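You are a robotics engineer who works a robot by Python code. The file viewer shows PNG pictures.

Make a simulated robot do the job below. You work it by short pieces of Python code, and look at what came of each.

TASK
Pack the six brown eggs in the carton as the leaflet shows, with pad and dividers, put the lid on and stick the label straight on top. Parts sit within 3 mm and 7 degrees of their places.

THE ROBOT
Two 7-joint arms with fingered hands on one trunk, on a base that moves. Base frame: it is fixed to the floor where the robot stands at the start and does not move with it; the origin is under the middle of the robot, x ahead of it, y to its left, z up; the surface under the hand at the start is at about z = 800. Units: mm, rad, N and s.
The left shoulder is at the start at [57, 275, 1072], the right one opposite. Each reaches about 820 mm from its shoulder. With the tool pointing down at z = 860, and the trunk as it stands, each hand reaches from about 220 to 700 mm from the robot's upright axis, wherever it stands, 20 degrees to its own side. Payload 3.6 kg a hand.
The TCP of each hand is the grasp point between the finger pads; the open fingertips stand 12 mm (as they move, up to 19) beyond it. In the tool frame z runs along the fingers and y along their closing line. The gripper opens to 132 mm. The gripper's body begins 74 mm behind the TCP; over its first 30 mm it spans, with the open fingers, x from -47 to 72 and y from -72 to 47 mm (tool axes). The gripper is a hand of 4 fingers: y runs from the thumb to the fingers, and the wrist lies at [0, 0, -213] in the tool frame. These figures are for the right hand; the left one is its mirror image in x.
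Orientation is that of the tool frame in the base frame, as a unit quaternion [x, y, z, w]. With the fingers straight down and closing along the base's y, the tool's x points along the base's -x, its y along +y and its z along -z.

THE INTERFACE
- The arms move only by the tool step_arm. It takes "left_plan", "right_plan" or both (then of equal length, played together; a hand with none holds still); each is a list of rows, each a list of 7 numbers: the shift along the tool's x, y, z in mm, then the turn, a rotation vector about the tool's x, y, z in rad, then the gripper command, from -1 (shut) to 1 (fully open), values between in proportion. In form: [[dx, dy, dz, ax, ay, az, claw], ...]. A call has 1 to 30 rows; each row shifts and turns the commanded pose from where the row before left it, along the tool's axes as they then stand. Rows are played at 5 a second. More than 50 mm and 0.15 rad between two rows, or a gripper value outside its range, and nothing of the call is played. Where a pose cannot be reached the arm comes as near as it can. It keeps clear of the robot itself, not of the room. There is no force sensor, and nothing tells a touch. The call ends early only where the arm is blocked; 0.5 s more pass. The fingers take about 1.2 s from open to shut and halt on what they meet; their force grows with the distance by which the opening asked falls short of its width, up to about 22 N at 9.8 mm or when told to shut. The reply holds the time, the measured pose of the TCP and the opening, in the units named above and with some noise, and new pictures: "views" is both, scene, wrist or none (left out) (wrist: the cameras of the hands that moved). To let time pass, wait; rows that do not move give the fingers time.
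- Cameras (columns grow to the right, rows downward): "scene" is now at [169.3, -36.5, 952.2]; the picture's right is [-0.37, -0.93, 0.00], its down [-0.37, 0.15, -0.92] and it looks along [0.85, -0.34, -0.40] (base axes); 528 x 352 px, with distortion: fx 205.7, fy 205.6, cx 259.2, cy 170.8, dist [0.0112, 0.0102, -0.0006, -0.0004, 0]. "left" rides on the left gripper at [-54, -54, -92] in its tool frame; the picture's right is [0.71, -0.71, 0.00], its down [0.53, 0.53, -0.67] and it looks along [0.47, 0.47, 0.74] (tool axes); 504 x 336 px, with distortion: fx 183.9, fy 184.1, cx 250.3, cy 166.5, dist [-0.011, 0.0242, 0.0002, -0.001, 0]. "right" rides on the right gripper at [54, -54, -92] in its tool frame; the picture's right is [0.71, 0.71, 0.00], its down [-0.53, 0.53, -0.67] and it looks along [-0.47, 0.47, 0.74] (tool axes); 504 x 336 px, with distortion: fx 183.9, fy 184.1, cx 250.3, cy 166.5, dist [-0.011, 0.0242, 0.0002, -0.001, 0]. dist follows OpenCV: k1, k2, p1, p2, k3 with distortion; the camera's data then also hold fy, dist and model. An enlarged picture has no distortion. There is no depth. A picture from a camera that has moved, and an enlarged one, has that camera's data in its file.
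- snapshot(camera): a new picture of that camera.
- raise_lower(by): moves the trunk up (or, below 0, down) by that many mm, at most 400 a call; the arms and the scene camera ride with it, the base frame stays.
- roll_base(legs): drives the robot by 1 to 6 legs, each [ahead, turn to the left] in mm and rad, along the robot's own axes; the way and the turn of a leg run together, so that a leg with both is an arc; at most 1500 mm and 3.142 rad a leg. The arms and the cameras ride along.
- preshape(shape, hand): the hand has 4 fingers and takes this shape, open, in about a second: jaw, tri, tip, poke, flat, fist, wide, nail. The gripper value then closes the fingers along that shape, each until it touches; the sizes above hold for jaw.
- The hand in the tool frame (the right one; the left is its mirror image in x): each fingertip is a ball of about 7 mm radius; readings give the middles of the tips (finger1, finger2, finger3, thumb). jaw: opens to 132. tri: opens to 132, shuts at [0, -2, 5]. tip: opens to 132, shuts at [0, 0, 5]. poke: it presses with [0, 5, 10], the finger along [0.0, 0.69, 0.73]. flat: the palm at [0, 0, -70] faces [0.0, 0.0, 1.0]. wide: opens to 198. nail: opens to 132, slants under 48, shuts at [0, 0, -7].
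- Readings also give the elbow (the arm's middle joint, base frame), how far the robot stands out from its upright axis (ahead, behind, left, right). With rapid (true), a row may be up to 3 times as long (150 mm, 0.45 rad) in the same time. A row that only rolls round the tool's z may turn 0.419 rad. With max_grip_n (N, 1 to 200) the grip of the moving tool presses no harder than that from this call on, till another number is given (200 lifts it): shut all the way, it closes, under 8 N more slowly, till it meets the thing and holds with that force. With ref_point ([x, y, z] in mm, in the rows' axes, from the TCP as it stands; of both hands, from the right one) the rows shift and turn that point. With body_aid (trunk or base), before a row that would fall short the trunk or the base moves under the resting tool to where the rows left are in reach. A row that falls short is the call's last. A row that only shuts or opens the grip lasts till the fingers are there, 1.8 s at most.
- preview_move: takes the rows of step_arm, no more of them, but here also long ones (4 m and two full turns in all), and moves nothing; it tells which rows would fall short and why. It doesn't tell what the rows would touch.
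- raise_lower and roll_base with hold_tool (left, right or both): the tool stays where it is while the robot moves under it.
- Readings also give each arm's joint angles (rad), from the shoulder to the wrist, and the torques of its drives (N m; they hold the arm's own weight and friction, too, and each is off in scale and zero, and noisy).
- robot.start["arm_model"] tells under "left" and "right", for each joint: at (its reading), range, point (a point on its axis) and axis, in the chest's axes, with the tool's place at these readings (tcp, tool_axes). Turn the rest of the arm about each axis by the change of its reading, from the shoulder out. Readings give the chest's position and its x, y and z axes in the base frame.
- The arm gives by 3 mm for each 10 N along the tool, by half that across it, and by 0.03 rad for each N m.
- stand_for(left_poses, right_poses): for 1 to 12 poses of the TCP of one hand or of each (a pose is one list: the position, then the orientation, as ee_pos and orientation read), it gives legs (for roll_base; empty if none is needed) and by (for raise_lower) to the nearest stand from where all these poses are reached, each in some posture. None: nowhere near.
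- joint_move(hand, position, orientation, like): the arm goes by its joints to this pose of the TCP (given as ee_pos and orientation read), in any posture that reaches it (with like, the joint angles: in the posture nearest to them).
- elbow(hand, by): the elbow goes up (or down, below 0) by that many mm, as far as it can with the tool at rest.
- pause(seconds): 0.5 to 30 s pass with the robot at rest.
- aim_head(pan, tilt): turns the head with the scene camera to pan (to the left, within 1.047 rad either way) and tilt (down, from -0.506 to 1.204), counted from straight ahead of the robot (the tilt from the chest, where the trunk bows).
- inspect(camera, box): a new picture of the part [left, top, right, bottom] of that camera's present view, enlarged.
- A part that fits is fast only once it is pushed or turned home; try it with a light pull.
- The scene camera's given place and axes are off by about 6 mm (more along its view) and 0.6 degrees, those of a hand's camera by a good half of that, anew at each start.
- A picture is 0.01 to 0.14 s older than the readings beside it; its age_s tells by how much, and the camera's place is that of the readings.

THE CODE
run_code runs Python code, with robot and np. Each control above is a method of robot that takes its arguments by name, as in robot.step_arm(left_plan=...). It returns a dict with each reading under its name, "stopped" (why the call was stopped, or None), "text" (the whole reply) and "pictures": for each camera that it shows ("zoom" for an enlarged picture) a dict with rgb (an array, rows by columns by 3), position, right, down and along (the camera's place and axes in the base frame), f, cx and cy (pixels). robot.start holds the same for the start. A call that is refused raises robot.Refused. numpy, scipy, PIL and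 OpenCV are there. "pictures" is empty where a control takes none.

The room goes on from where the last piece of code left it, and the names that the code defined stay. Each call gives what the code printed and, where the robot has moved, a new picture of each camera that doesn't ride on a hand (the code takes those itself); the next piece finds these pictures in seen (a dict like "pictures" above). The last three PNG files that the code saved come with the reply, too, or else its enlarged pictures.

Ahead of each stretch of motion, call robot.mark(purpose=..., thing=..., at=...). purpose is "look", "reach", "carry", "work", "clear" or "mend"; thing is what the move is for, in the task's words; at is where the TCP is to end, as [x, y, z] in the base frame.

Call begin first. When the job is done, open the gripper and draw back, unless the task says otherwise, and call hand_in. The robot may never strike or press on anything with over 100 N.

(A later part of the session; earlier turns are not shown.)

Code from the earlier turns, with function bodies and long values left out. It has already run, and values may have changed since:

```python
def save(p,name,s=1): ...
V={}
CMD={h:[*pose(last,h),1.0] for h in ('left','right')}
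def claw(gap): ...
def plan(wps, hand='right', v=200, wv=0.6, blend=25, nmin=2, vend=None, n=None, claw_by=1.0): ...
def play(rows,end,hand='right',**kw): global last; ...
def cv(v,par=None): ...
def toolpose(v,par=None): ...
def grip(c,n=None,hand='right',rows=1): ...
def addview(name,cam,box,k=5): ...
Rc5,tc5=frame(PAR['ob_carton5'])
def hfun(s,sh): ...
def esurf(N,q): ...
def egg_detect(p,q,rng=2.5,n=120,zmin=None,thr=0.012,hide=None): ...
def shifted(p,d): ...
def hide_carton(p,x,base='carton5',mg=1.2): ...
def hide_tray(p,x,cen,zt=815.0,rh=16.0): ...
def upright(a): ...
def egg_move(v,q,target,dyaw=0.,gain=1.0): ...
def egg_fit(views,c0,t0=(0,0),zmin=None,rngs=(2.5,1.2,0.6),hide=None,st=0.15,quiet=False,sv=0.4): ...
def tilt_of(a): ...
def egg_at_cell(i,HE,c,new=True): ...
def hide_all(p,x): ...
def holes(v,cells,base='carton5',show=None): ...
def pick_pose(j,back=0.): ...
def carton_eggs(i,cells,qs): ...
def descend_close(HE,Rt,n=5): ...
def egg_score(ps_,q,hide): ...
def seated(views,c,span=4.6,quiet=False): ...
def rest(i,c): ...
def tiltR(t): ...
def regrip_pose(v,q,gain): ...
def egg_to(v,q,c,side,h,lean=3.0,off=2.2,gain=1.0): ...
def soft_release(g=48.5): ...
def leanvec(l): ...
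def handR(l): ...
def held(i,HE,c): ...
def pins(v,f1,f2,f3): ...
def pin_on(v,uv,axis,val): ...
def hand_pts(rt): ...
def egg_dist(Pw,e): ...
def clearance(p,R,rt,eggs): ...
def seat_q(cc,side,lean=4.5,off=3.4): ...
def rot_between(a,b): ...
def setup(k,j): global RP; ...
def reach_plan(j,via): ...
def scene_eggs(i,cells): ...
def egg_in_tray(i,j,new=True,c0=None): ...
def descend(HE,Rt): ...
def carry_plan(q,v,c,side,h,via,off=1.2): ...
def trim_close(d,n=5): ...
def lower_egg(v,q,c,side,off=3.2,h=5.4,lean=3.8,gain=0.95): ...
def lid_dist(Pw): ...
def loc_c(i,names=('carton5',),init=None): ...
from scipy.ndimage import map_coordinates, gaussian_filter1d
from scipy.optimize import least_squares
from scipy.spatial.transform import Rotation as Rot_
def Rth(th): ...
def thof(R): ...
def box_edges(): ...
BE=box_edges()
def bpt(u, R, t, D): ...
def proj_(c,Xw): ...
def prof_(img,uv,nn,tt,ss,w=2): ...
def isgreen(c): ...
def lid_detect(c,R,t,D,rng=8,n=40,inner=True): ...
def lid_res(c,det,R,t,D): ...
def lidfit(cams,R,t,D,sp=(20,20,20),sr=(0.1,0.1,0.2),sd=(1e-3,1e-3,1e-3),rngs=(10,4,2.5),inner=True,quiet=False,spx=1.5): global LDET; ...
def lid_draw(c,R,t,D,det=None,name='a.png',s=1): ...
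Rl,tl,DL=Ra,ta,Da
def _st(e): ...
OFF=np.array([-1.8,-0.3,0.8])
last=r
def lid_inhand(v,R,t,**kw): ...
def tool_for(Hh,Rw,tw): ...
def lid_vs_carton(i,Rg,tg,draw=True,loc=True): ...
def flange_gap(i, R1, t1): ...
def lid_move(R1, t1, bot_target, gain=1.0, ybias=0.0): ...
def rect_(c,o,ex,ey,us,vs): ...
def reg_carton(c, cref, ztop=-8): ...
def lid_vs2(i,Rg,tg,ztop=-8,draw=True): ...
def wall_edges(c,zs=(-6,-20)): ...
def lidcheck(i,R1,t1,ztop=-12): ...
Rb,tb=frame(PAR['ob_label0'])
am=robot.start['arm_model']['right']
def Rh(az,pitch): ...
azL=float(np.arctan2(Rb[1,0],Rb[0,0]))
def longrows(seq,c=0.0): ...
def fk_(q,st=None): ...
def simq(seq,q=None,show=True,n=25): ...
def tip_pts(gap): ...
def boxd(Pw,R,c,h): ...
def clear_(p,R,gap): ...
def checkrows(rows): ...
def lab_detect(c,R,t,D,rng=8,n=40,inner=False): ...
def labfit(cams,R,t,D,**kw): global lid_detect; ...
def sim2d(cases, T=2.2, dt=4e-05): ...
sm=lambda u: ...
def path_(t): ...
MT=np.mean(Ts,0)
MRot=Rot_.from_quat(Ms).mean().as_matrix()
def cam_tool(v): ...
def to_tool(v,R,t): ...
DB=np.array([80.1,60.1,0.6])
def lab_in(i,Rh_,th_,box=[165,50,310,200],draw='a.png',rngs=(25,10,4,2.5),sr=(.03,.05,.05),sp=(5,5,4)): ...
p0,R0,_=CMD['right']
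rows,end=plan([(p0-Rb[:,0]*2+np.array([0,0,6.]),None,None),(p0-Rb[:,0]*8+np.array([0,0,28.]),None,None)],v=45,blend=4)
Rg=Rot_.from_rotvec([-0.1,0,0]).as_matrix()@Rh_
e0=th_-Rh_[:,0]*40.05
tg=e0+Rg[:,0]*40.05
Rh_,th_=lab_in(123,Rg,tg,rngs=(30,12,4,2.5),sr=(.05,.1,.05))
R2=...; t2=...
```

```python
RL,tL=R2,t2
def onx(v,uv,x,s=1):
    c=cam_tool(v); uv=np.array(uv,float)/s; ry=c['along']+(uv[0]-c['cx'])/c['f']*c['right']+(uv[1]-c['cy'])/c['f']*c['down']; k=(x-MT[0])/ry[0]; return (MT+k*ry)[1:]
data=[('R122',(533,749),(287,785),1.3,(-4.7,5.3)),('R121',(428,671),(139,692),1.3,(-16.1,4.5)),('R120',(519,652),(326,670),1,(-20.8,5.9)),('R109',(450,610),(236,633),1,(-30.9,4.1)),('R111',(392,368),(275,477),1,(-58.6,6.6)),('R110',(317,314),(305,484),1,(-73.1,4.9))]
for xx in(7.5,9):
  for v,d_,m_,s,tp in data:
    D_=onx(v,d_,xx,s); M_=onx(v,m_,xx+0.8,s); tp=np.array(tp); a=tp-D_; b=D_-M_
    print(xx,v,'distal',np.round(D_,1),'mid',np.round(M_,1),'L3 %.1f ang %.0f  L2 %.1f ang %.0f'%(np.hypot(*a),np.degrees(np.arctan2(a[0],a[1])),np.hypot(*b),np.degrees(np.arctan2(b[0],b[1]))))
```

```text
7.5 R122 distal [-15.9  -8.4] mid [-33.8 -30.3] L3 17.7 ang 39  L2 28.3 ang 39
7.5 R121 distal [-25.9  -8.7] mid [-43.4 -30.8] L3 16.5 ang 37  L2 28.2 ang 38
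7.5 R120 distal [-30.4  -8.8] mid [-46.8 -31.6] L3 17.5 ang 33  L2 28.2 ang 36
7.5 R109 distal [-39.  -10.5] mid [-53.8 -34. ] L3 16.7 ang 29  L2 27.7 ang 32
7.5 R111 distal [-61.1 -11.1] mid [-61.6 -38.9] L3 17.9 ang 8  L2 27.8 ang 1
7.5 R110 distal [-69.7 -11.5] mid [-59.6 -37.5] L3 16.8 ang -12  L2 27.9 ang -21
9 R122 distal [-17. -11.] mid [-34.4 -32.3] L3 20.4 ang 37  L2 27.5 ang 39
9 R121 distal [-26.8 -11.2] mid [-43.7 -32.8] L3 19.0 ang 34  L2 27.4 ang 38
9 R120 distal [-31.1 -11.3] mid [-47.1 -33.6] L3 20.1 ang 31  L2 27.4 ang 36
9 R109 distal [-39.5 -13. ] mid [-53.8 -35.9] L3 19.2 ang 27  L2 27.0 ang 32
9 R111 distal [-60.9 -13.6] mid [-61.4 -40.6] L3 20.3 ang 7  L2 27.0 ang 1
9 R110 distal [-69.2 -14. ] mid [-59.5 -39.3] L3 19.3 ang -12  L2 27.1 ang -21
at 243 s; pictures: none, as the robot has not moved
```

```python
azT=thof(RL)+np.pi/2; TH0=np.radians(28)
HLab=(Rh_.copy(),th_.copy())
far_t=th_+Rh_[:,0]*40.05-Rh_[:,2]*0.6       # middle of the far lower edge, tool frame
FAR=tL+RL@np.array([-40.05,0,0])
Rt0=Rh(azT,TH0); hov=FAR+np.array([0,0,32.])-Rt0@far_t-OFF
print('hover',hov)
lo=np.array(am['range'])[:,0]; hi=np.array(am['range'])[:,1]
def ik_(pt_,Rt_,q0,w=0.02):
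    def f(q):
        a,b,_,_=fk_(q); return np.r_[(a-pt_)/100,Rot_.from_matrix(b@Rt_.T).as_rotvec()*2,w*0.02*(q-q0)]
    return least_squares(f,np.clip(q0,lo+.02,hi-.02),bounds=(lo,hi)).x
qn=np.array(last['right_joint angles'])
def lab_pts(p,R):
    return bpt(np.array([[sx,sy,1.] for sx in(-1,0,1) for sy in(-1,1)]),HLab[0],HLab[1],DB)@R.T+p
def lab_clear(p,R):
    Pw=lab_pts(p,R); return [float(boxd(Pw,RL,tL+[0,0,-31],np.array([77.8,53.6,31])).min()),float(boxd(Pw,Rb,tb+Rb[:,0]*45+[0,0,-38],np.array([61,60,38])).min())]
for q3 in(-1.5,-1.9):
    q0=np.array([1.0,1.1,q3,1.5,0.7,0.55,-2.6]); qh=ik_(hov,Rt0,q0); print('q',np.round(qh,2),'elbow',np.round(fk_(qh)[2][3]))
    for s in np.linspace(0,1,9):
        a,b,_,_=fk_(qn+(qh-qn)*s); print('  ',np.round(a),'pitch %.0f az %.0f roll %.0f'%(np.degrees(np.arcsin(-b[2,2])),np.degrees(np.arctan2(b[1,2],b[0,2])),np.degrees(np.arcsin(b[2,0]))),np.round(clear_(a,b,0)),np.round(lab_clear(a,b)))
    simq([(hov+[0,0,-30],Rt0),(hov+RL@np.array([-20,0,0]),Rt0),(tL+RL@np.array([-5,0,28]),Rh(azT,1.31)),(tL+RL@np.array([0,0,16]),Rh(azT,1.57))],qh)
```

```text
hover [ 636.717 -243.582  928.059]
q [ 1.07  1.17 -1.8   1.62  0.57  0.41 -2.5 ] elbow [ 384. -523. 1236.]
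   [ 575. -515.  906.] pitch 7 az -16 roll 0 [128.  26. 320.  46.] [196.  28.]
   [ 589. -502.  866.] pitch 20 az -14 roll 8 [105.   2. 308.  15.] [175. -26.]
   [ 596. -479.  833.] pitch 32 az -10 roll 13 [ 89.  -6. 290.  -8.] [149. -23.]
   [ 599. -448.  813.] pitch 42 az -2 roll 13 [ 70. -19. 264. -26.] [118.   4.]
   [ 600. -409.  805.] pitch 49 az 11 roll 9 [ 48. -29. 234. -26.] [85. 31.]
   [ 603. -365.  814.] pitch 51 az 29 roll 3 [ 25.  15. 204. -18.] [44. 75.]
   [ 610. -321.  837.] pitch 47 az 45 roll -1 [ 16.  68. 178.   5.] [ -2. 124.]
   [ 621. -279.  876.] pitch 39 az 56 roll -2 [ -6.  95. 159.  40.] [-30. 171.]
   [ 637. -244.  928.] pitch 28 az 62 roll -0 [ 34. 121. 130.  83.] [ 32. 220.]
[ 1.01  1.11 -1.78  1.53  0.57  0.44 -2.54] min|q6| 0.41 elbow [ 387. -515. 1213.] wrist [ 550. -410.  998.]
[ 1.08  1.13 -1.78  1.6   0.58  0.38 -2.49] min|q6| 0.38 elbow [ 393. -514. 1232.] wrist [ 559. -393. 1028.]
[ 1.85  0.39 -2.8   1.51  0.68  0.29 -1.72] min|q6| 0.15 elbow [ 500. -274. 1356.] wrist [ 627. -259. 1096.]
[ 1.88  0.06 -3.08  1.36  0.65  0.51 -1.4 ] min|q6| 0.30 elbow [ 490. -182. 1331.] wrist [ 650. -215. 1092.]
q [ 1.13  1.16 -1.89  1.62  0.69  0.44 -2.59] elbow [ 391. -518. 1245.]
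   [ 575. -515.  906.] pitch 7 az -16 roll 0 [128.  26. 320.  46.] [196.  28.]
   [ 588. -501.  862.] pitch 21 az -14 roll 9 [105.   3. 309.  12.] [175. -30.]
   [ 593. -478.  828.] pitch 34 az -10 roll 13 [ 90.  -4. 290. -13.] [150. -17.]
   [ 593. -446.  806.] pitch 44 az -2 roll 13 [ 72. -15. 264. -33.] [120.  12.]
   [ 593. -406.  798.] pitch 52 az 12 roll 8 [ 51. -23. 234. -33.] [90. 36.]
   [ 595. -362.  808.] pitch 53 az 31 roll 2 [ 30.  18. 205. -24.] [49. 80.]
   [ 602. -318.  833.] pitch 49 az 48 roll -2 [ 16.  71. 181.   1.] [ -1. 127.]
   [ 616. -277.  874.] pitch 40 az 58 roll -3 [ -7.  97. 161.  38.] [-27. 173.]
   [ 637. -244.  928.] pitch 28 az 62 roll -0 [ 34. 121. 130.  83.] [ 32. 220.]
[ 1.06  1.1  -1.87  1.53  0.69  0.47 -2.62] min|q6| 0.44 elbow [ 395. -510. 1221.] wrist [ 550. -410.  998.]
[ 1.14  1.12 -1.87  1.6   0.7   0.41 -2.59] min|q6| 0.41 elbow [ 401. -509. 1240.] wrist [ 559. -393. 1028.]
[ 1.86  0.36 -2.83  1.51  0.78  0.31 -1.8 ] min|q6| 0.16 elbow [ 500. -266. 1357.] wrist [ 627. -259. 1096.]
[ 1.88  0.03 -3.11  1.36  0.72  0.53 -1.45] min|q6| 0.32 elbow [ 488. -174. 1328.] wrist [ 650. -215. 1092.]
at 243 s; pictures: none, as the robot has not moved
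```

```python
hov=FAR+np.array([0,0,10.])-Rt0@far_t-OFF
p0,R0,_=CMD['right']
wps=[(p0+np.array([-2,45,26.]),Rh(azL+0.2,0.13),None),(hov+RL@np.array([62,-4,28.]),Rh(azT-0.22,0.30),None),(hov,Rt0,None)]
rows,end=plan(wps,v=170,wv=0.66,blend=30); print(len(rows))
p,R=p0.copy(),R0.copy()
for x in rows:
    p=p+R@np.array(x[:3]); R=R@Rot_.from_rotvec(x[3:6]).as_matrix(); print(np.round(p),np.round(clear_(p,R,0)),np.round(lab_clear(p,R)))
print(robot.preview_move(right_plan=[list(map(float,x)) for x in rows])['text'][:100])
def Etool(r):   # centre of the lower fingertip's ball and the slant of its last link
    a=np.radians(np.interp(r,[5,16,21,31,45,58.6,66,73],[39,37,34.5,29.5,20,8,0,-12]))
    return np.array([0,r+3*np.cos(a)-0.8*np.sin(a),5.2+3*np.sin(a)+0.8*np.cos(a)]),a
Ew=tL+RL@np.array([42,0,12.])
for pit in(40,50,60):
    seq=[(w[0],w[1]) for w in wps]+[(Ew-Rt0@Etool(73)[0],Rt0),(Ew-Rh(azT,np.radians(pit))@Etool(73)[0],Rh(azT,np.radians(pit)))]
    print(pit,robot.preview_move(right_plan=longrows(seq,-1.0))['text'][:300].split('\n')[0])
simq(seq)
```

```text
16
[ 576. -506.  907.] [121.  27. 312.  47.] [187.  28.]
[ 576. -490.  916.] [114.  37. 297.  56.] [171.  37.]
[ 576. -468.  925.] [106.  48. 277.  66.] [146.  46.]
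[ 579. -447.  929.] [ 96.  52. 260.  70.] [120.  49.]
[ 582. -426.  930.] [ 86.  52. 246.  71.] [95. 55.]
[ 586. -406.  931.] [ 79.  52. 233.  73.] [74. 68.]
[ 589. -386.  931.] [ 73.  52. 222.  74.] [60. 81.]
[ 593. -366.  932.] [ 69.  55. 212.  76.] [55. 96.]
[ 596. -345.  932.] [ 69.  66. 203.  77.] [ 54. 113.]
[ 600. -325.  933.] [ 65.  84. 195.  79.] [ 53. 133.]
[ 604. -305.  933.] [ 54. 100. 187.  79.] [ 51. 153.]
[ 612. -285.  927.] [ 40. 102. 175.  75.] [ 42. 173.]
[ 622. -268.  919.] [ 28. 107. 158.  70.] [ 29. 189.]
[ 629. -255.  912.] [ 19. 106. 144.  65.] [ 19. 202.]
[ 634. -247.  908.] [ 13. 103. 136.  62.] [ 13. 211.]
[ 637. -244.  906.] [ 12. 102. 132.  61.] [ 10. 215.]
every row is in reach
right fingertips at the last pose, as now bent (base frame): [[707.0, -280.0, 
40 every row is in reach
50 every row is in reach
60 every row is in reach
[ 0.41  1.37 -1.48  1.87 -1.09 -1.15 -0.63] min|q6| 1.15 elbow [ 255. -577. 1194.] wrist [ 364. -454.  956.]
[ 0.85  1.31 -1.72  1.73 -2.07 -0.58  0.11] min|q6| 0.58 elbow [ 329. -556. 1225.] wrist [ 473. -452.  997.]
[ 1.14  1.1  -1.97  1.55 -2.33 -0.5   0.45] min|q6| 0.50 elbow [ 403. -507. 1236.] wrist [ 550. -410. 1006.]
[ 1.23  1.14 -1.96  1.65 -2.32 -0.42  0.48] min|q6| 0.42 elbow [ 405. -508. 1261.] wrist [ 558. -391. 1044.]
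[ 1.77  0.68 -2.55  1.61 -2.29 -0.2   0.99] min|q6| 0.17 elbow [ 489. -361. 1355.] wrist [ 610. -290. 1102.]
at 243 s; pictures: scene
```

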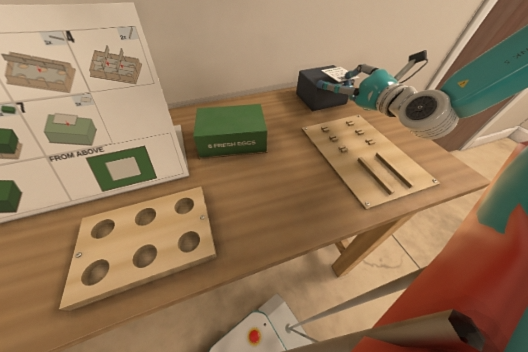

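```python
hov=FAR+np.array([0,0,13.])-Rt0@far_t-OFF
wps=[(p0+np.array([-2,45,26.]),Rh(azL+0.2,0.13),None),(hov+RL@np.array([62,-4,25.]),Rh(azT-0.22,0.30),None),(hov,Rt0,None)]
rows,end=plan(wps,v=170,wv=0.66,blend=30)
r=play(rows,end)
addview('R124w','right',[110,0,400,260],5); save(V['R124w'][0],'c.png')
Rh_,th_=lab_in(124,Rh_,th_,draw=None,rngs=(20,10,4,2.5))
addview('S124','scene',[180,75,320,180],6); save(V['S124'][0],'b.png',1.6)
```

```text
t 246.3 stopped None | pos [ 636.3 -245.8  909.8] err [-0.4 -2.2  0.7] roterr [ 0.002  0.007 -0.003] gap 0.0
  tips [[79.5, 0.4, 2.8], [-0.2, 5.7, 5.2], [-78.1, -0.5, 2.6], [0.2, -3.7, 5.0]] q [1.134, 1.119, -1.95, 1.571, -2.36, -0.483, 0.469] elbow [400.4, -507.1, 1241.5]
["right joints allow a turn about the tool's z of: [2.793, -3.84]"]
 edge in tool [-0.75  0.38  0.86] long [-0.    -0.037  0.999] cross [-1.  0. -0.] n 95 med 0.08
at 246 s; pictures: scene, c.png, b.png
```

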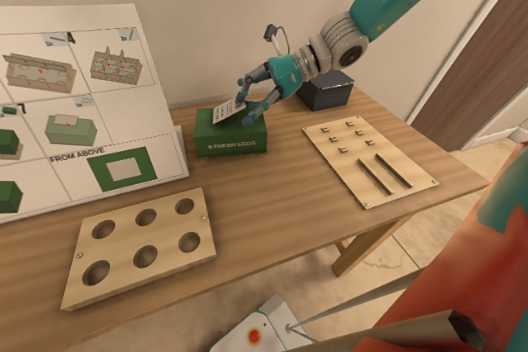

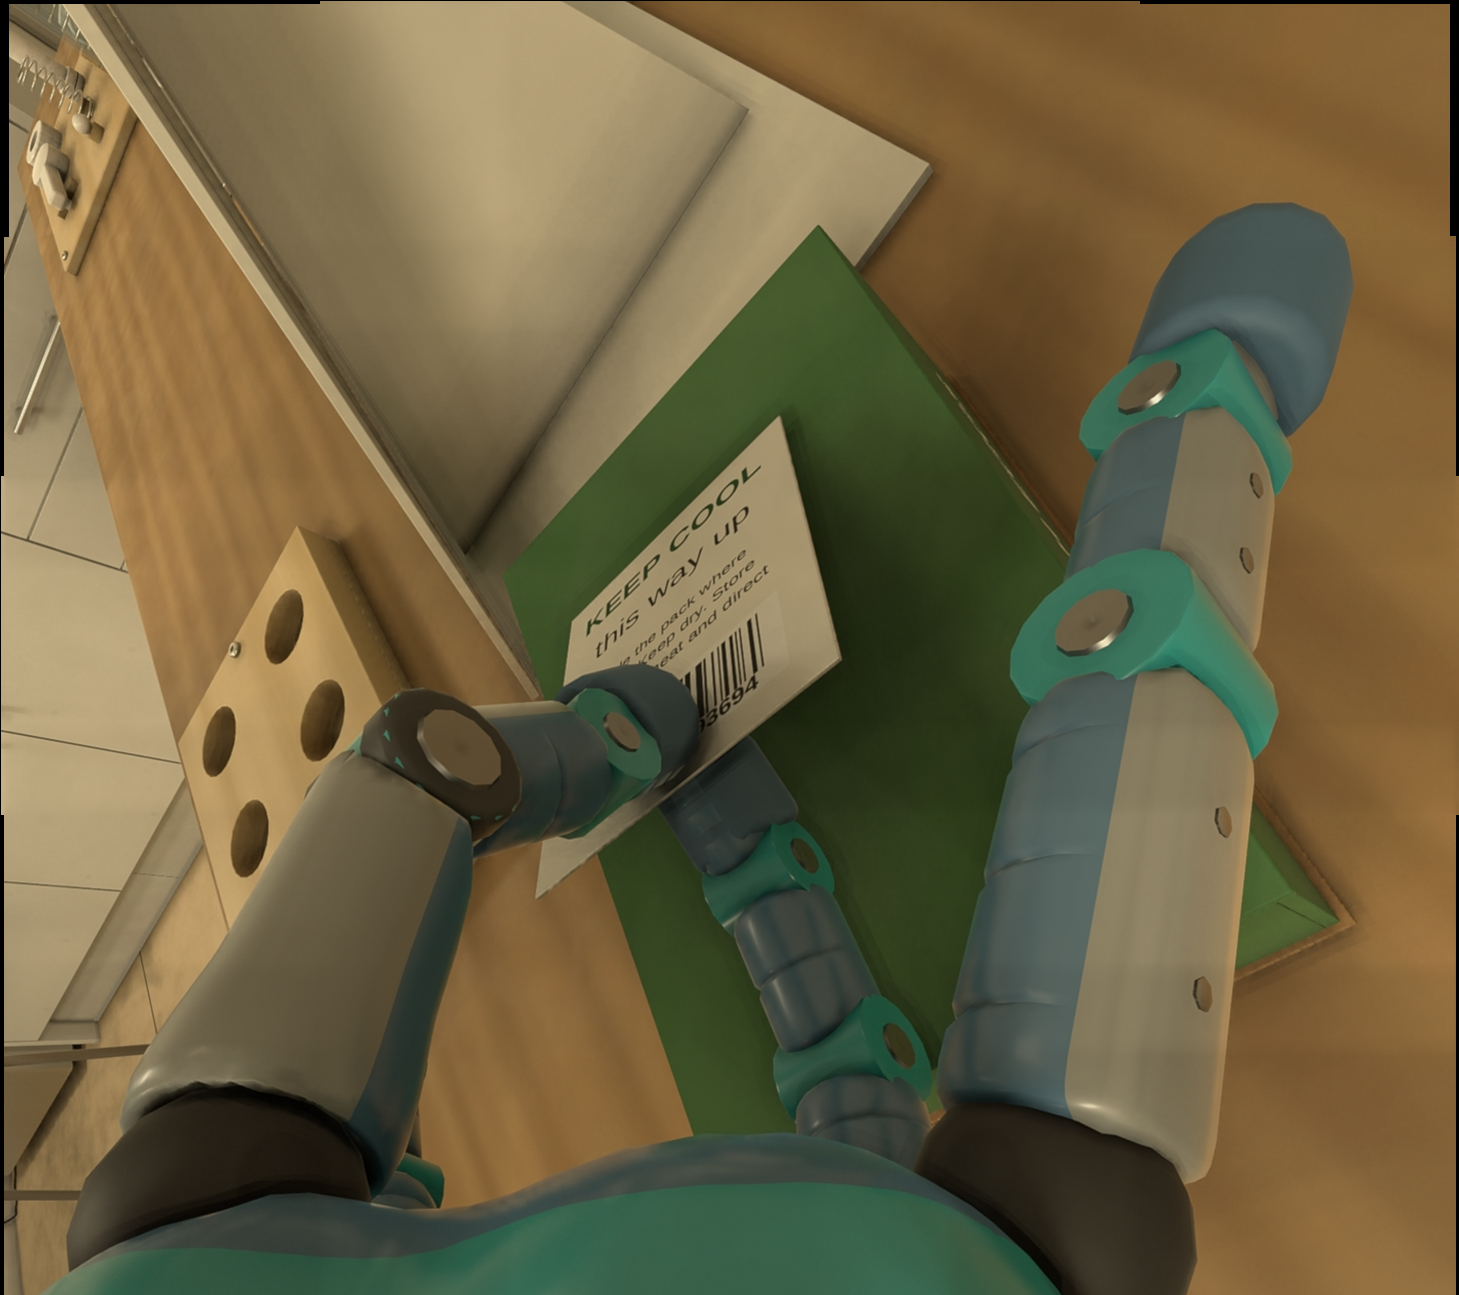

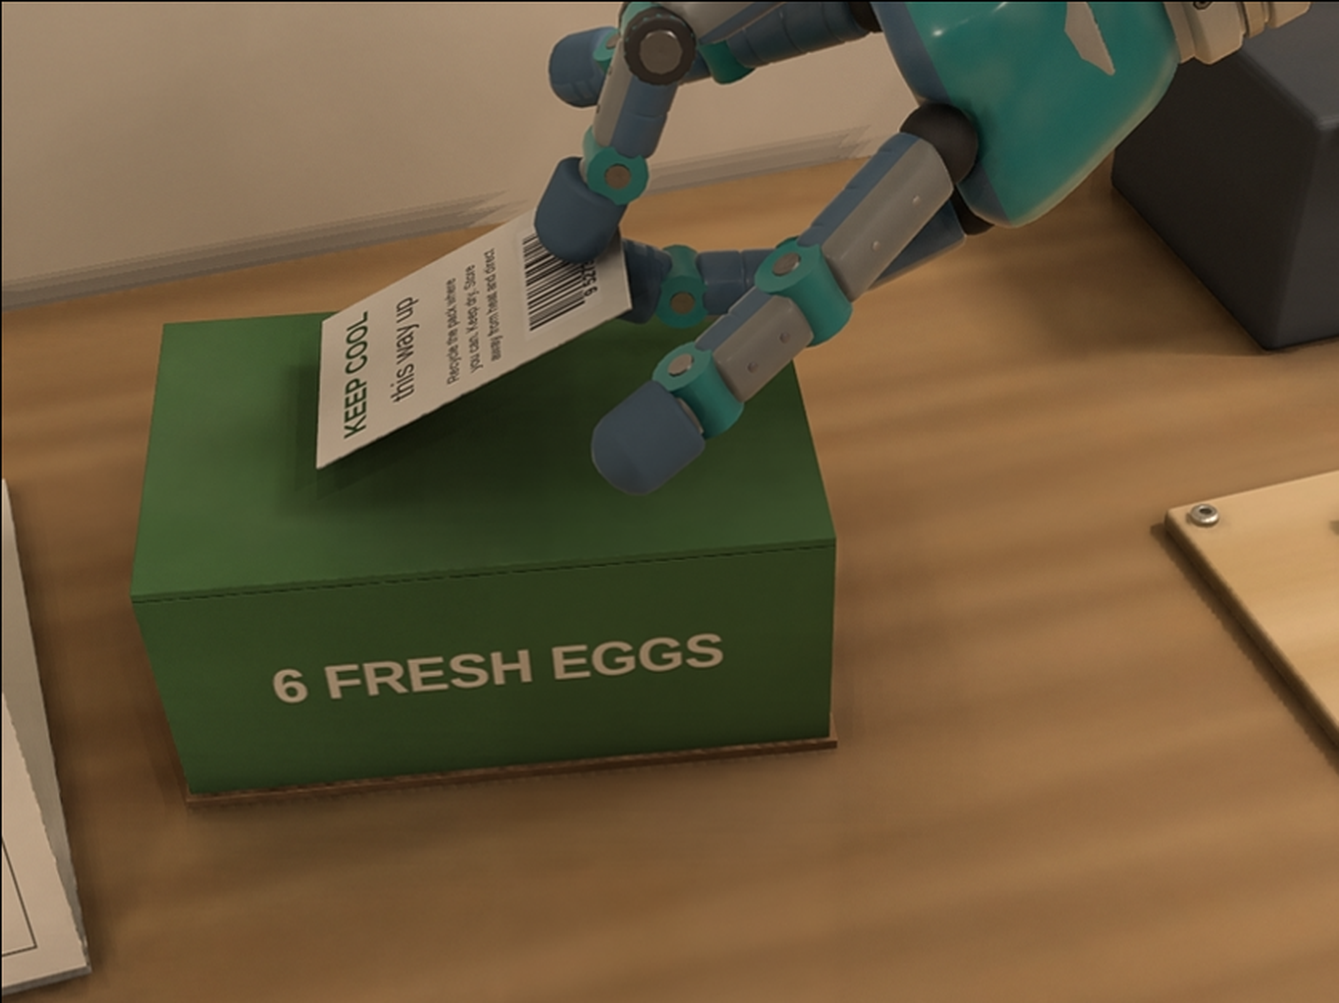

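```python
def lab_detect(c,R,t,D,rng=8,n=40,inner=False):
    img=c['rgb'].astype(float); H,W=img.shape[:2]; out=[]
    pc=R.T@(c['position']-t)+np.array([0,0,D[2]/2]); vis=lambda f: pc[f[0]]*f[1]>D[f[0]]/2
    ss=np.arange(-rng-4,rng+4.01,0.25)
    for ei,(a,b,f0,f1) in enumerate(BE):
        if int(vis(f0))+int(vis(f1))!=1 or a[2]!=b[2]: continue
        for s in np.linspace(0.04,0.96,n):
            u=a+(b-a)*s; uv,z=proj_(c,bpt(np.array([u,u+(b-a)*0.002]),R,t,D))
            if z[0]<20: continue
            tt=uv[1]-uv[0]; tt/=np.linalg.norm(tt); nn=np.array([-tt[1],tt[0]]); uv=uv[0]
            if not(rng+8<uv[0]<W-rng-8 and rng+8<uv[1]<H-rng-8): continue
            ui,_=proj_(c,bpt(u*np.array([.9,.9,1]),R,t,D))
            if (ui[0]-uv)@nn>0: nn=-nn
            pr=prof_(img,uv,nn,tt,ss); f=pr[:,0]*0.5+pr[:,2]*0.5
            g=-gaussian_filter1d(f,2.5,order=1)*4; g[np.abs(ss)>rng]=0
            ks=[k for k in range(1,len(ss)-1) if g[k]>=g[k-1] and g[k]>g[k+1] and g[k]>max(6,0.4*g.max())]
            if not ks: continue
            k=ks[-1]; ci=pr[max(k-12,0)]; co=pr[min(k+12,len(ss)-1)]
            if ci[0]<95 or ci[2]<0.55*ci[0] or ci[2]>ci[0] or not(co[1]>co[0] and co[1]>1.3*co[2]): continue
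            den=g[k-1]-2*g[k]+g[k+1]; off=np.clip(0.5*(g[k-1]-g[k+1])/den,-1,1) if den<0 else 0
            out.append((ei,uv+nn*(ss[k]+0.25*off),1.0))
    return out
def pin_lid(v,hand,quiet=False):
    c=cv(v)
    Rr,tr,_=lidfit([c],RL,tL,DL,sp=(5,5,5) if hand else (1,.6,.6),sr=(.01,.01,.02) if hand else (.002,.002,.003),rngs=(30,12,4,2.5) if hand else (8,4,2.5),inner=not hand,quiet=True)
    det=LDET[0]; M=RL@Rr.T; c2=dict(c); c2['position']=tL+M@(c['position']-tr)
    for k in('right','down','along'): c2[k]=M@c[k]
    if not quiet: print(' ',v,'lid seen at',np.round(RL.T@(tr-tL),2),np.round(Rot_.from_matrix(RL.T@Rr).as_rotvec(),4),'n',len(det),'med %.2f'%np.median(np.abs(lid_res(c,det,Rr,tr,DL))))
    c2['det']=det; return c2
def tool_of(c):
    Rt=np.c_[c['right'],c['down'],c['along']]@MRot.T; return c['position']-Rt@MT,Rt
def lab_state(vR,vS,Rg,tg,rngs=(14,6,3),draw=True,sr=(.03,.06,.04)):
    cams=([pin_lid(vR,True)] if vR else [])+[pin_lid(vS,False)]
    R,t,_=labfit(cams,Rg,tg,DB,sp=(4,4,4),sr=sr,rngs=rngs,quiet=True); dets=LDET
    f=RL.T@(t+R[:,0]*40.05-R[:,2]*0.6-tL); e=RL.T@(t-R[:,0]*40.05-R[:,2]*0.6-tL); a=RL.T@R[:,0]; b=RL.T@R[:,1]
    print(' far edge',np.round(f,2),'(err X %.2f)'%(f[0]+40.05),'near end',np.round(e,2),'tilt %.1f yaw %.2f roll %.2f'%(np.degrees(np.arcsin(-a[2])),np.degrees(np.arctan2(-a[1],-a[0])),np.degrees(np.arcsin(b[2]))),'n',[len(d) for d in dets],'med',[round(float(np.median(np.abs(lid_res(c,d,R,t,DB)))),2) for c,d in zip(cams,dets) if d])
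    if draw:
        for c,d,nm,s in zip(cams[::-1],dets[::-1],('b.png','a.png'),(1.5,0.9)): lid_draw(c,R,t,DB,d+c['det'],nm,s)
    return R,t,cams
pT,RT=toolpose('R124w'); c1=pin_lid('R124w',True); pT,RT=tool_of(c1)
Rw,tw,cams=lab_state('R124w','S124',RT@Rh_,pT+RT@th_)
print('from hand only: far',np.round(RL.T@(pT+RT@(th_+Rh_[:,0]*40.05-Rh_[:,2]*0.6)-tL),2),'tool',np.round(RL.T@(pT-tL),2),'cmd',np.round(RL.T@(CMD['right'][0]-tL),2))
```

```text
R124w lid seen at [-2.76  0.72  1.82] [ 0.005  0.002 -0.003] n 90 med 0.06
  R124w lid seen at [-2.76  0.72  1.82] [ 0.005  0.002 -0.003] n 90 med 0.06
  S124 lid seen at [ 0.1  -0.04 -0.01] [ 0. -0.  0.] n 236 med 0.08
 far edge [-35.57   0.42  11.42] (err X 4.48) near end [36.44  0.46 46.49] tilt 26.0 yaw 0.03 roll 0.35 n [108, 80] med [0.08, 0.13]
from hand only: far [-36.73   0.    10.28] tool [35.71  1.04 46.38] cmd [31.83  1.96 46.4 ]
at 246 s; pictures: b.png, a.png
```

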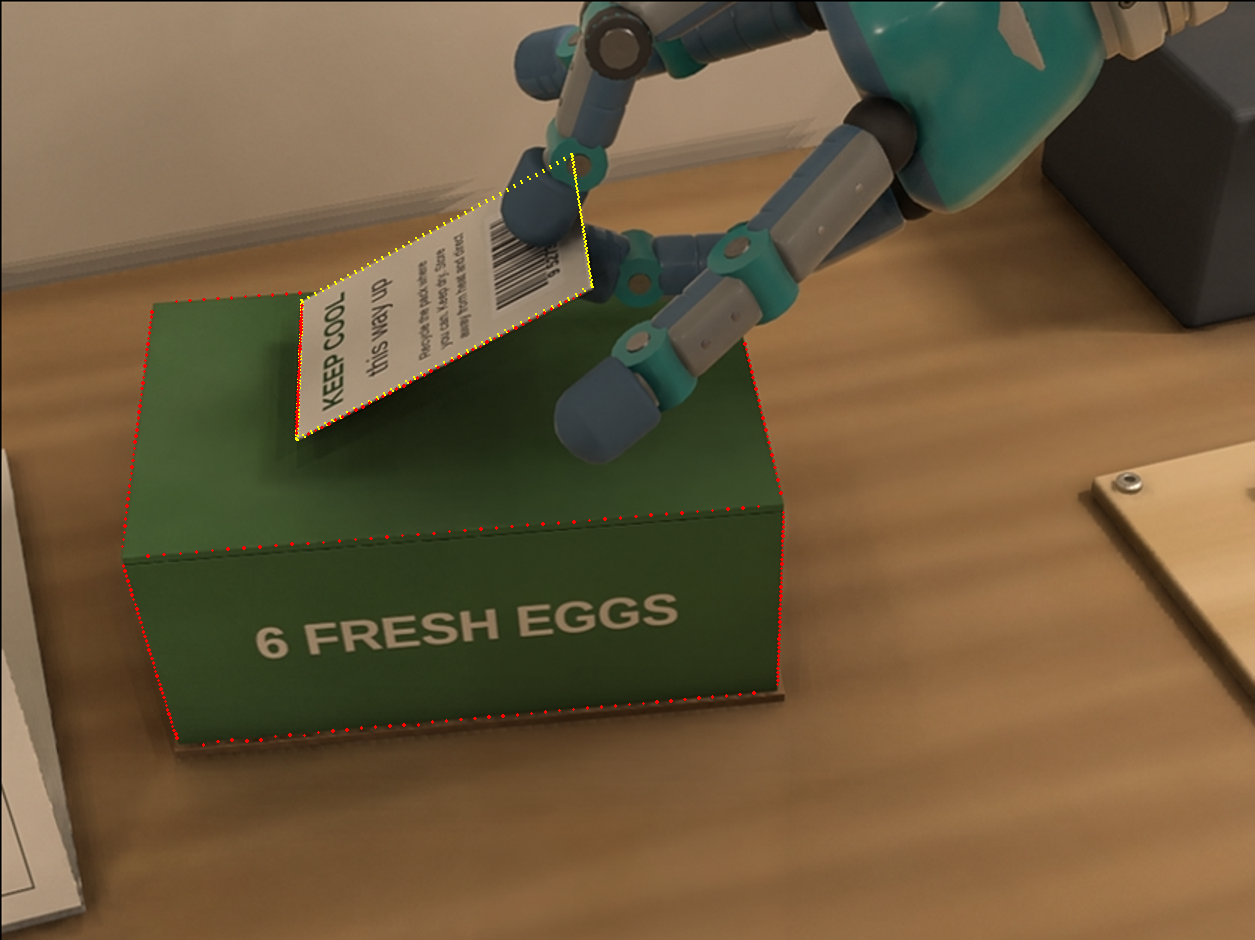

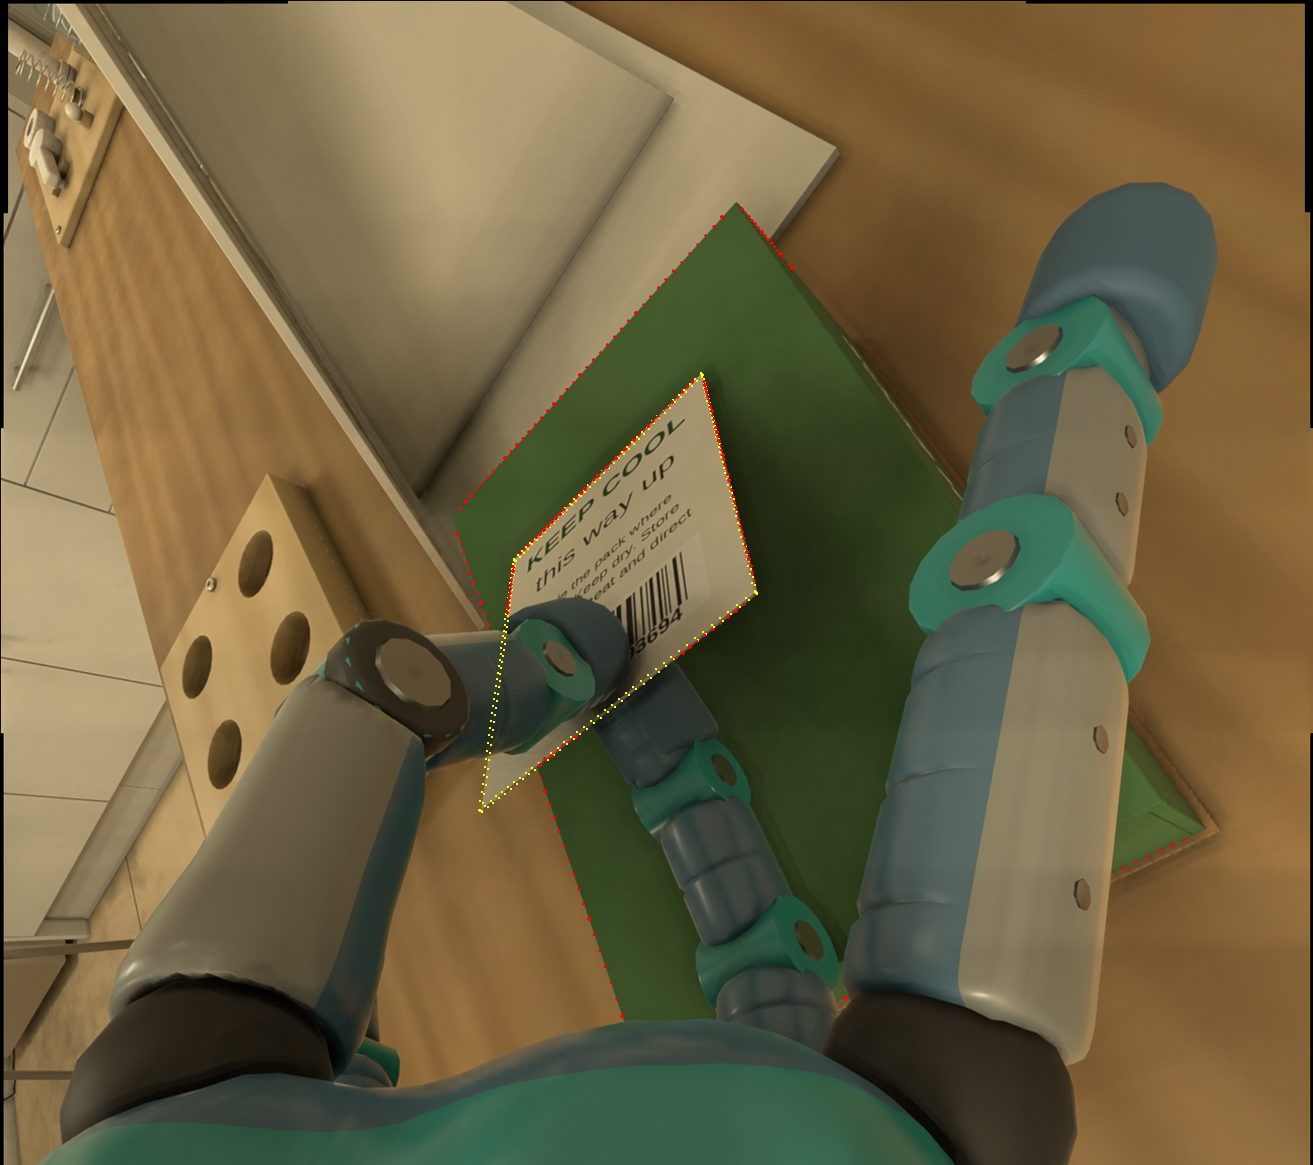

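```python
p0,R0,_=CMD['right']; dv=RL@np.array([-4.4,-0.4,-9.9])
rows,end=plan([(p0+dv,None,None)],n=4); r=play(rows,end)
def shots(i):
    addview('R%d'%i,'right',[110,0,400,260],5); addview('S%d'%i,'scene',[180,75,320,180],6)
shots(125); Rw,tw,cams=lab_state('R125','S125',Rw,tw+dv)
pT,RT=tool_of(cams[0]); print('tool',np.round(RL.T@(pT-tL),2),'cmd',np.round(RL.T@(CMD['right'][0]-tL),2))
```

```text
t 247.4 stopped None | pos [ 637.6 -241.5  899.8] err [-0.8 -2.   0.6] roterr [ 0.004  0.008 -0.004] gap 0.0
  tips [[81.0, 0.7, 2.3], [-0.2, 5.7, 5.2], [-78.1, -0.5, 2.6], [0.2, -3.7, 5.0]] q [1.112, 1.091, -1.939, 1.539, -2.351, -0.487, 0.457] elbow [403.6, -503.9, 1234.2]
["right joints allow a turn about the tool's z of: [2.793, -3.84]"]
  R125 lid seen at [-1.81  0.44  1.01] [ 0.004  0.002 -0.004] n 85 med 0.04
  S125 lid seen at [ 0.02  0.04 -0.07] [-0. -0.  0.] n 242 med 0.07
 far edge [-39.31  -0.13   1.31] (err X 0.74) near end [32.64  0.02 36.51] tilt 26.1 yaw 0.12 roll 0.47 n [112, 93] med [0.15, 0.36]
tool [31.98  0.65 36.52] cmd [27.43  1.56 36.5 ]
at 247 s; pictures: scene, b.png, a.png
```

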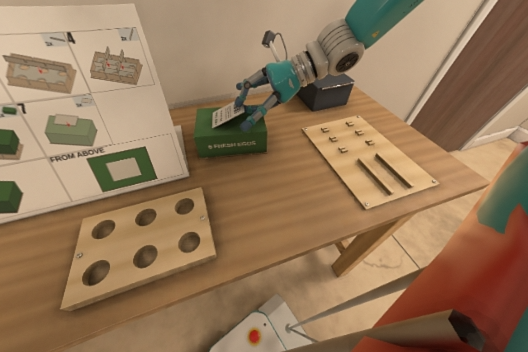

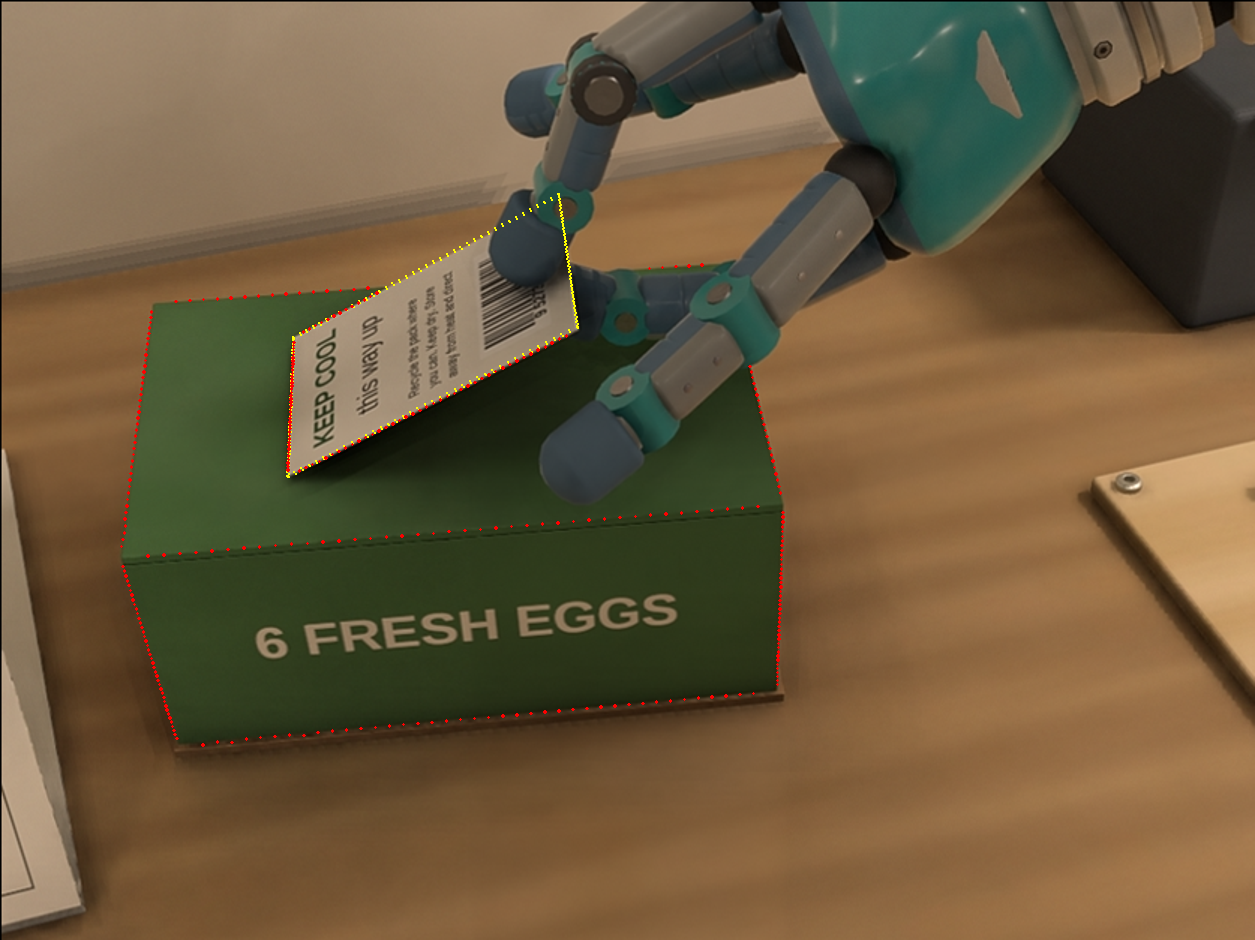

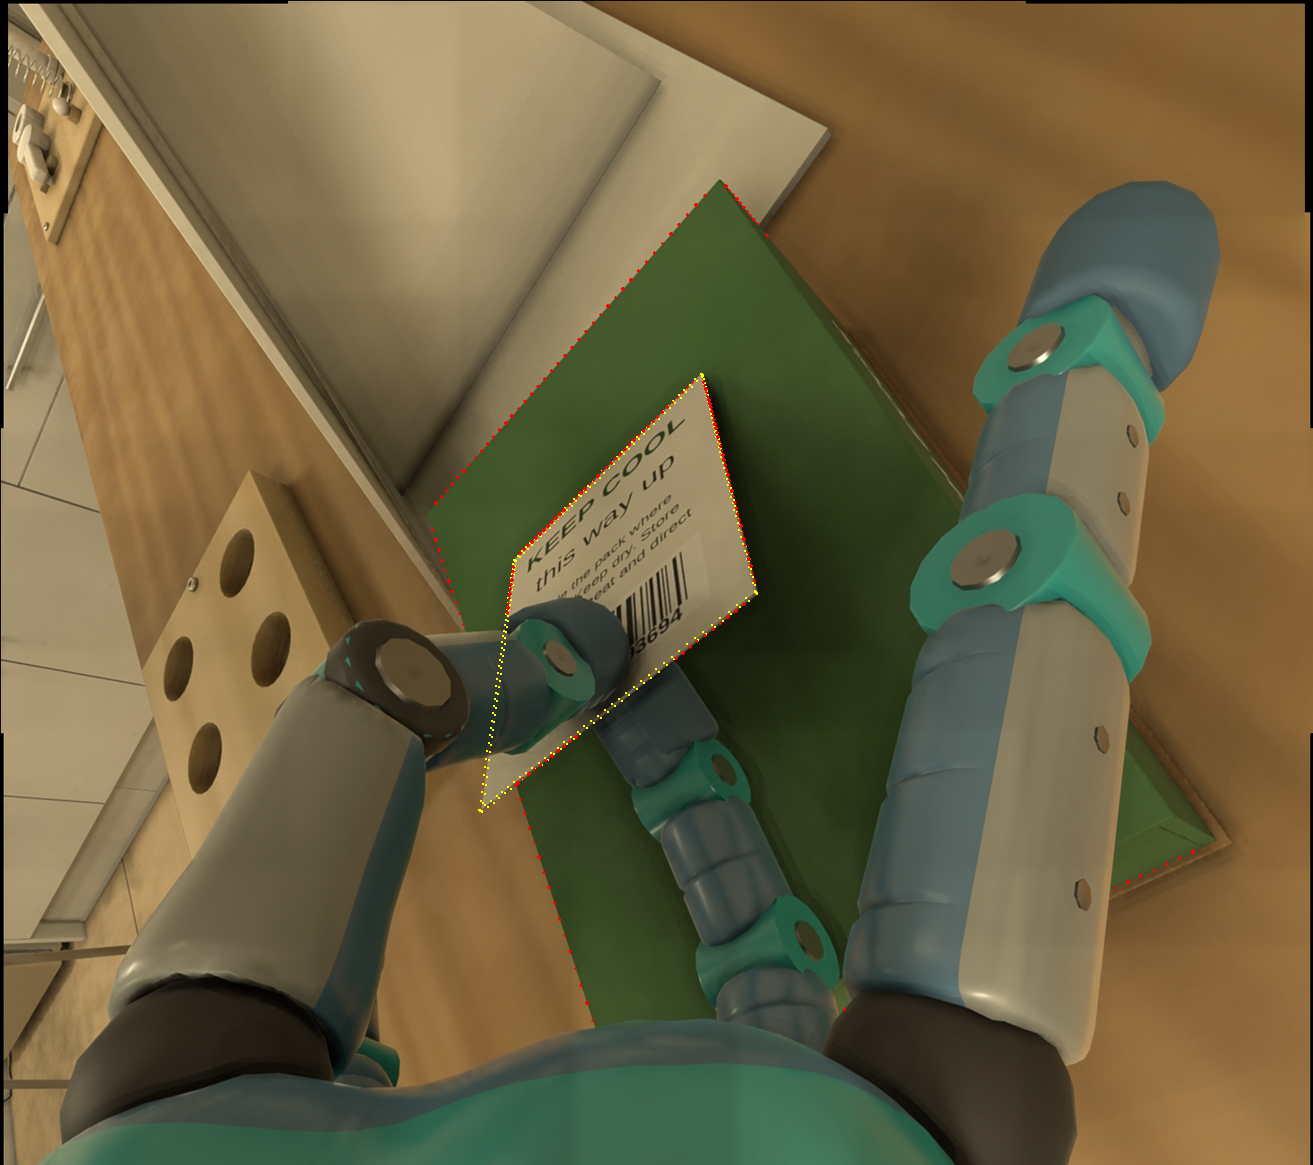

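```python
RB=8.3; LLn=80.1
def lab_uv(Rw,tw,Ew):
    f=tw+Rw[:,0]*40.05-Rw[:,2]*0.6; return float(-(Ew-f)@Rw[:,0]),float((Ew-f)@Rw[:,2])
E0t,ang0=Etool(5.7); Ew0=pT+RT@E0t; u0,n0=lab_uv(Rw,tw,Ew0); al0=float(np.arcsin(-Rw[2,0])); print('u0 %.2f n0 %.2f al0 %.1f E'%(u0,n0,np.degrees(al0)),np.round(RL.T@(Ew0-tL),2))
def roll_E(r,th,al,farX=-40.05):
    psi=(th-TH0)+(ang0-Etool(r)[1])+(al0-al); u=u0+RB*psi
    if u<=LLn: gam=al
    else: gam=al+(u-LLn)/RB; u=LLn
    return np.array([farX+u*np.cos(al)+RB*np.sin(gam),0,u*np.sin(al)-RB*np.cos(gam)]),u,gam
def roll_cmd(r,th,al,off,farX=-40.05):
    E,u,gam=roll_E(r,th,al,farX); R=Rh(azT,th); return tL+RL@(E+off)-R@Etool(r)[0],R
# commanded minus true, at the ball
pc,Rcm,_=CMD['right']; offE=RL.T@(pc+Rcm@E0t-Ew0); offE[1]=RL.T[1]@(pc+Rcm@E0t-tL)+0.05; print('off',offE)
def rows_from(states):
    p,R,c=CMD['right']; rows=[]
    for q,S,cc in states:
        rows.append([float(x) for x in np.r_[R.T@(q-p),Rot_.from_matrix(R.T@S).as_rotvec(),cc]]); p,R,c=q,S,cc
    return rows,[p,R,c]
touch=pc+RL@np.array([-0.55,0,-1.7])
st=[(pc+(touch-pc)*0.6,Rcm,-1.0),(touch,Rcm,-1.0)]
for gp,ald in((5,25.3),(13,24.5),(23,23.2),(34,21.7),(45,20.2),(56,18.7),(66,17.4),(74,16.5),(80,16.0)):
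    q,S=roll_cmd(gp/2+7,TH0,np.radians(ald),offE,farX=-39.8); st.append((q,S,claw(gp)))
    E,u,gam=roll_E(gp/2+7,TH0,np.radians(ald)); print(gp,np.round(E,1),'u %.1f'%u,np.round(clear_(q-RL@offE,S,gp)))
rows,end=rows_from(st); print(np.round(rows,2))
```

```text
u0 72.10 n0 -7.51 al0 26.1 E [28.75  0.54 26.24]
off [-4.583  1.617 -0.016]
5 [28.9  0.  23.4] u 72.3 [  5.  98. 129.  54.]
13 [29.4  0.  22.5] u 72.5 [  7. 100. 125.  56.]
23 [30.3  0.  21.1] u 73.0 [ 10. 103. 121.  59.]
34 [31.4  0.  19.5] u 73.6 [ 12. 106. 117.  61.]
45 [32.4  0.  17.8] u 74.2 [ 12. 109. 112.  61.]
56 [33.6  0.  16.2] u 74.9 [ 10. 112. 108.  59.]
66 [34.6  0.  14.7] u 75.6 [  9. 115. 104.  58.]
74 [35.3  0.  13.7] u 76.1 [  8. 117. 101.  57.]
80 [35.8  0.  13.1] u 76.5 [  7. 119.  98.  56.]
[[-0.    0.75  0.77  0.    0.    0.   -1.  ]
 [-0.    0.5   0.51  0.    0.    0.   -1.  ]
 [ 0.05 -2.39 -0.25  0.    0.    0.   -0.92]
 [-0.   -3.02 -0.03  0.    0.    0.   -0.8 ]
 [-0.   -3.41 -0.07  0.    0.    0.   -0.65]
 [-0.   -3.67 -0.11  0.    0.    0.   -0.48]
 [-0.   -3.64 -0.05  0.    0.    0.   -0.32]
 [-0.   -3.62 -0.07  0.    0.    0.   -0.15]
 [-0.   -3.35 -0.05  0.    0.    0.    0.  ]
 [-0.   -2.84 -0.04  0.    0.    0.    0.12]
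 [-0.   -2.35 -0.1   0.    0.    0.    0.21]]
at 247 s; pictures: none, as the robot has not moved
```

```python
r=play(rows,end)
shots(126)
def lab_guess(al,farX=-40.0):
    a=RL@np.array([-np.cos(al),0,-np.sin(al)]); b=-RL[:,1]; R=np.c_[a,b,np.cross(a,b)]
    return R,tL+RL@np.array([farX,0,0])-a*40.05+R[:,2]*0.6
save(V['R126'][0],'c.png')
Rw,tw,cams=lab_state('R126','S126',*lab_guess(np.radians(16)),rngs=(25,12,6,3))
pT,RT=tool_of(cams[0]); tp=last['right_fingertips'][1]; Et,an=Etool(tp[1]); Et[2]+=tp[2]-5.2; Ew=pT+RT@Et
print('ball',np.round(RL.T@(Ew-tL),2),'u,n',np.round(lab_uv(Rw,tw,Ew),2))
```

```text
t 250.1 stopped None | pos [ 644.  -230.5  923.2] err [-0.5 -2.6  0.4] roterr [ 0.004  0.008 -0.004] gap 79.0
  tips [[91.1, 0.2, -4.7], [-0.3, 46.4, 5.7], [-92.0, -0.1, -5.9], [0.5, -46.7, 6.1]] q [1.168, 1.114, -1.939, 1.602, -2.34, -0.438, 0.476] elbow [401.1, -507.0, 1244.5]
["right joints allow a turn about the tool's z of: [2.793, -3.84]"]
  R126 lid seen at [-1.89  0.02  1.5 ] [ 0.008  0.009 -0.008] n 140 med 0.08
  S126 lid seen at [-0.    0.05 -0.11] [-0. -0. -0.] n 249 med 0.07
 far edge [-42.49  -0.92  -0.32] (err X -2.44) near end [34.18 -0.19 22.85] tilt 16.8 yaw 0.54 roll 0.40 n [148, 95] med [0.07, 1.23]
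ball [35.6   0.21 13.56] u,n [78.77 -9.3 ]
at 250 s; pictures: scene, c.png, b.png, a.png
```

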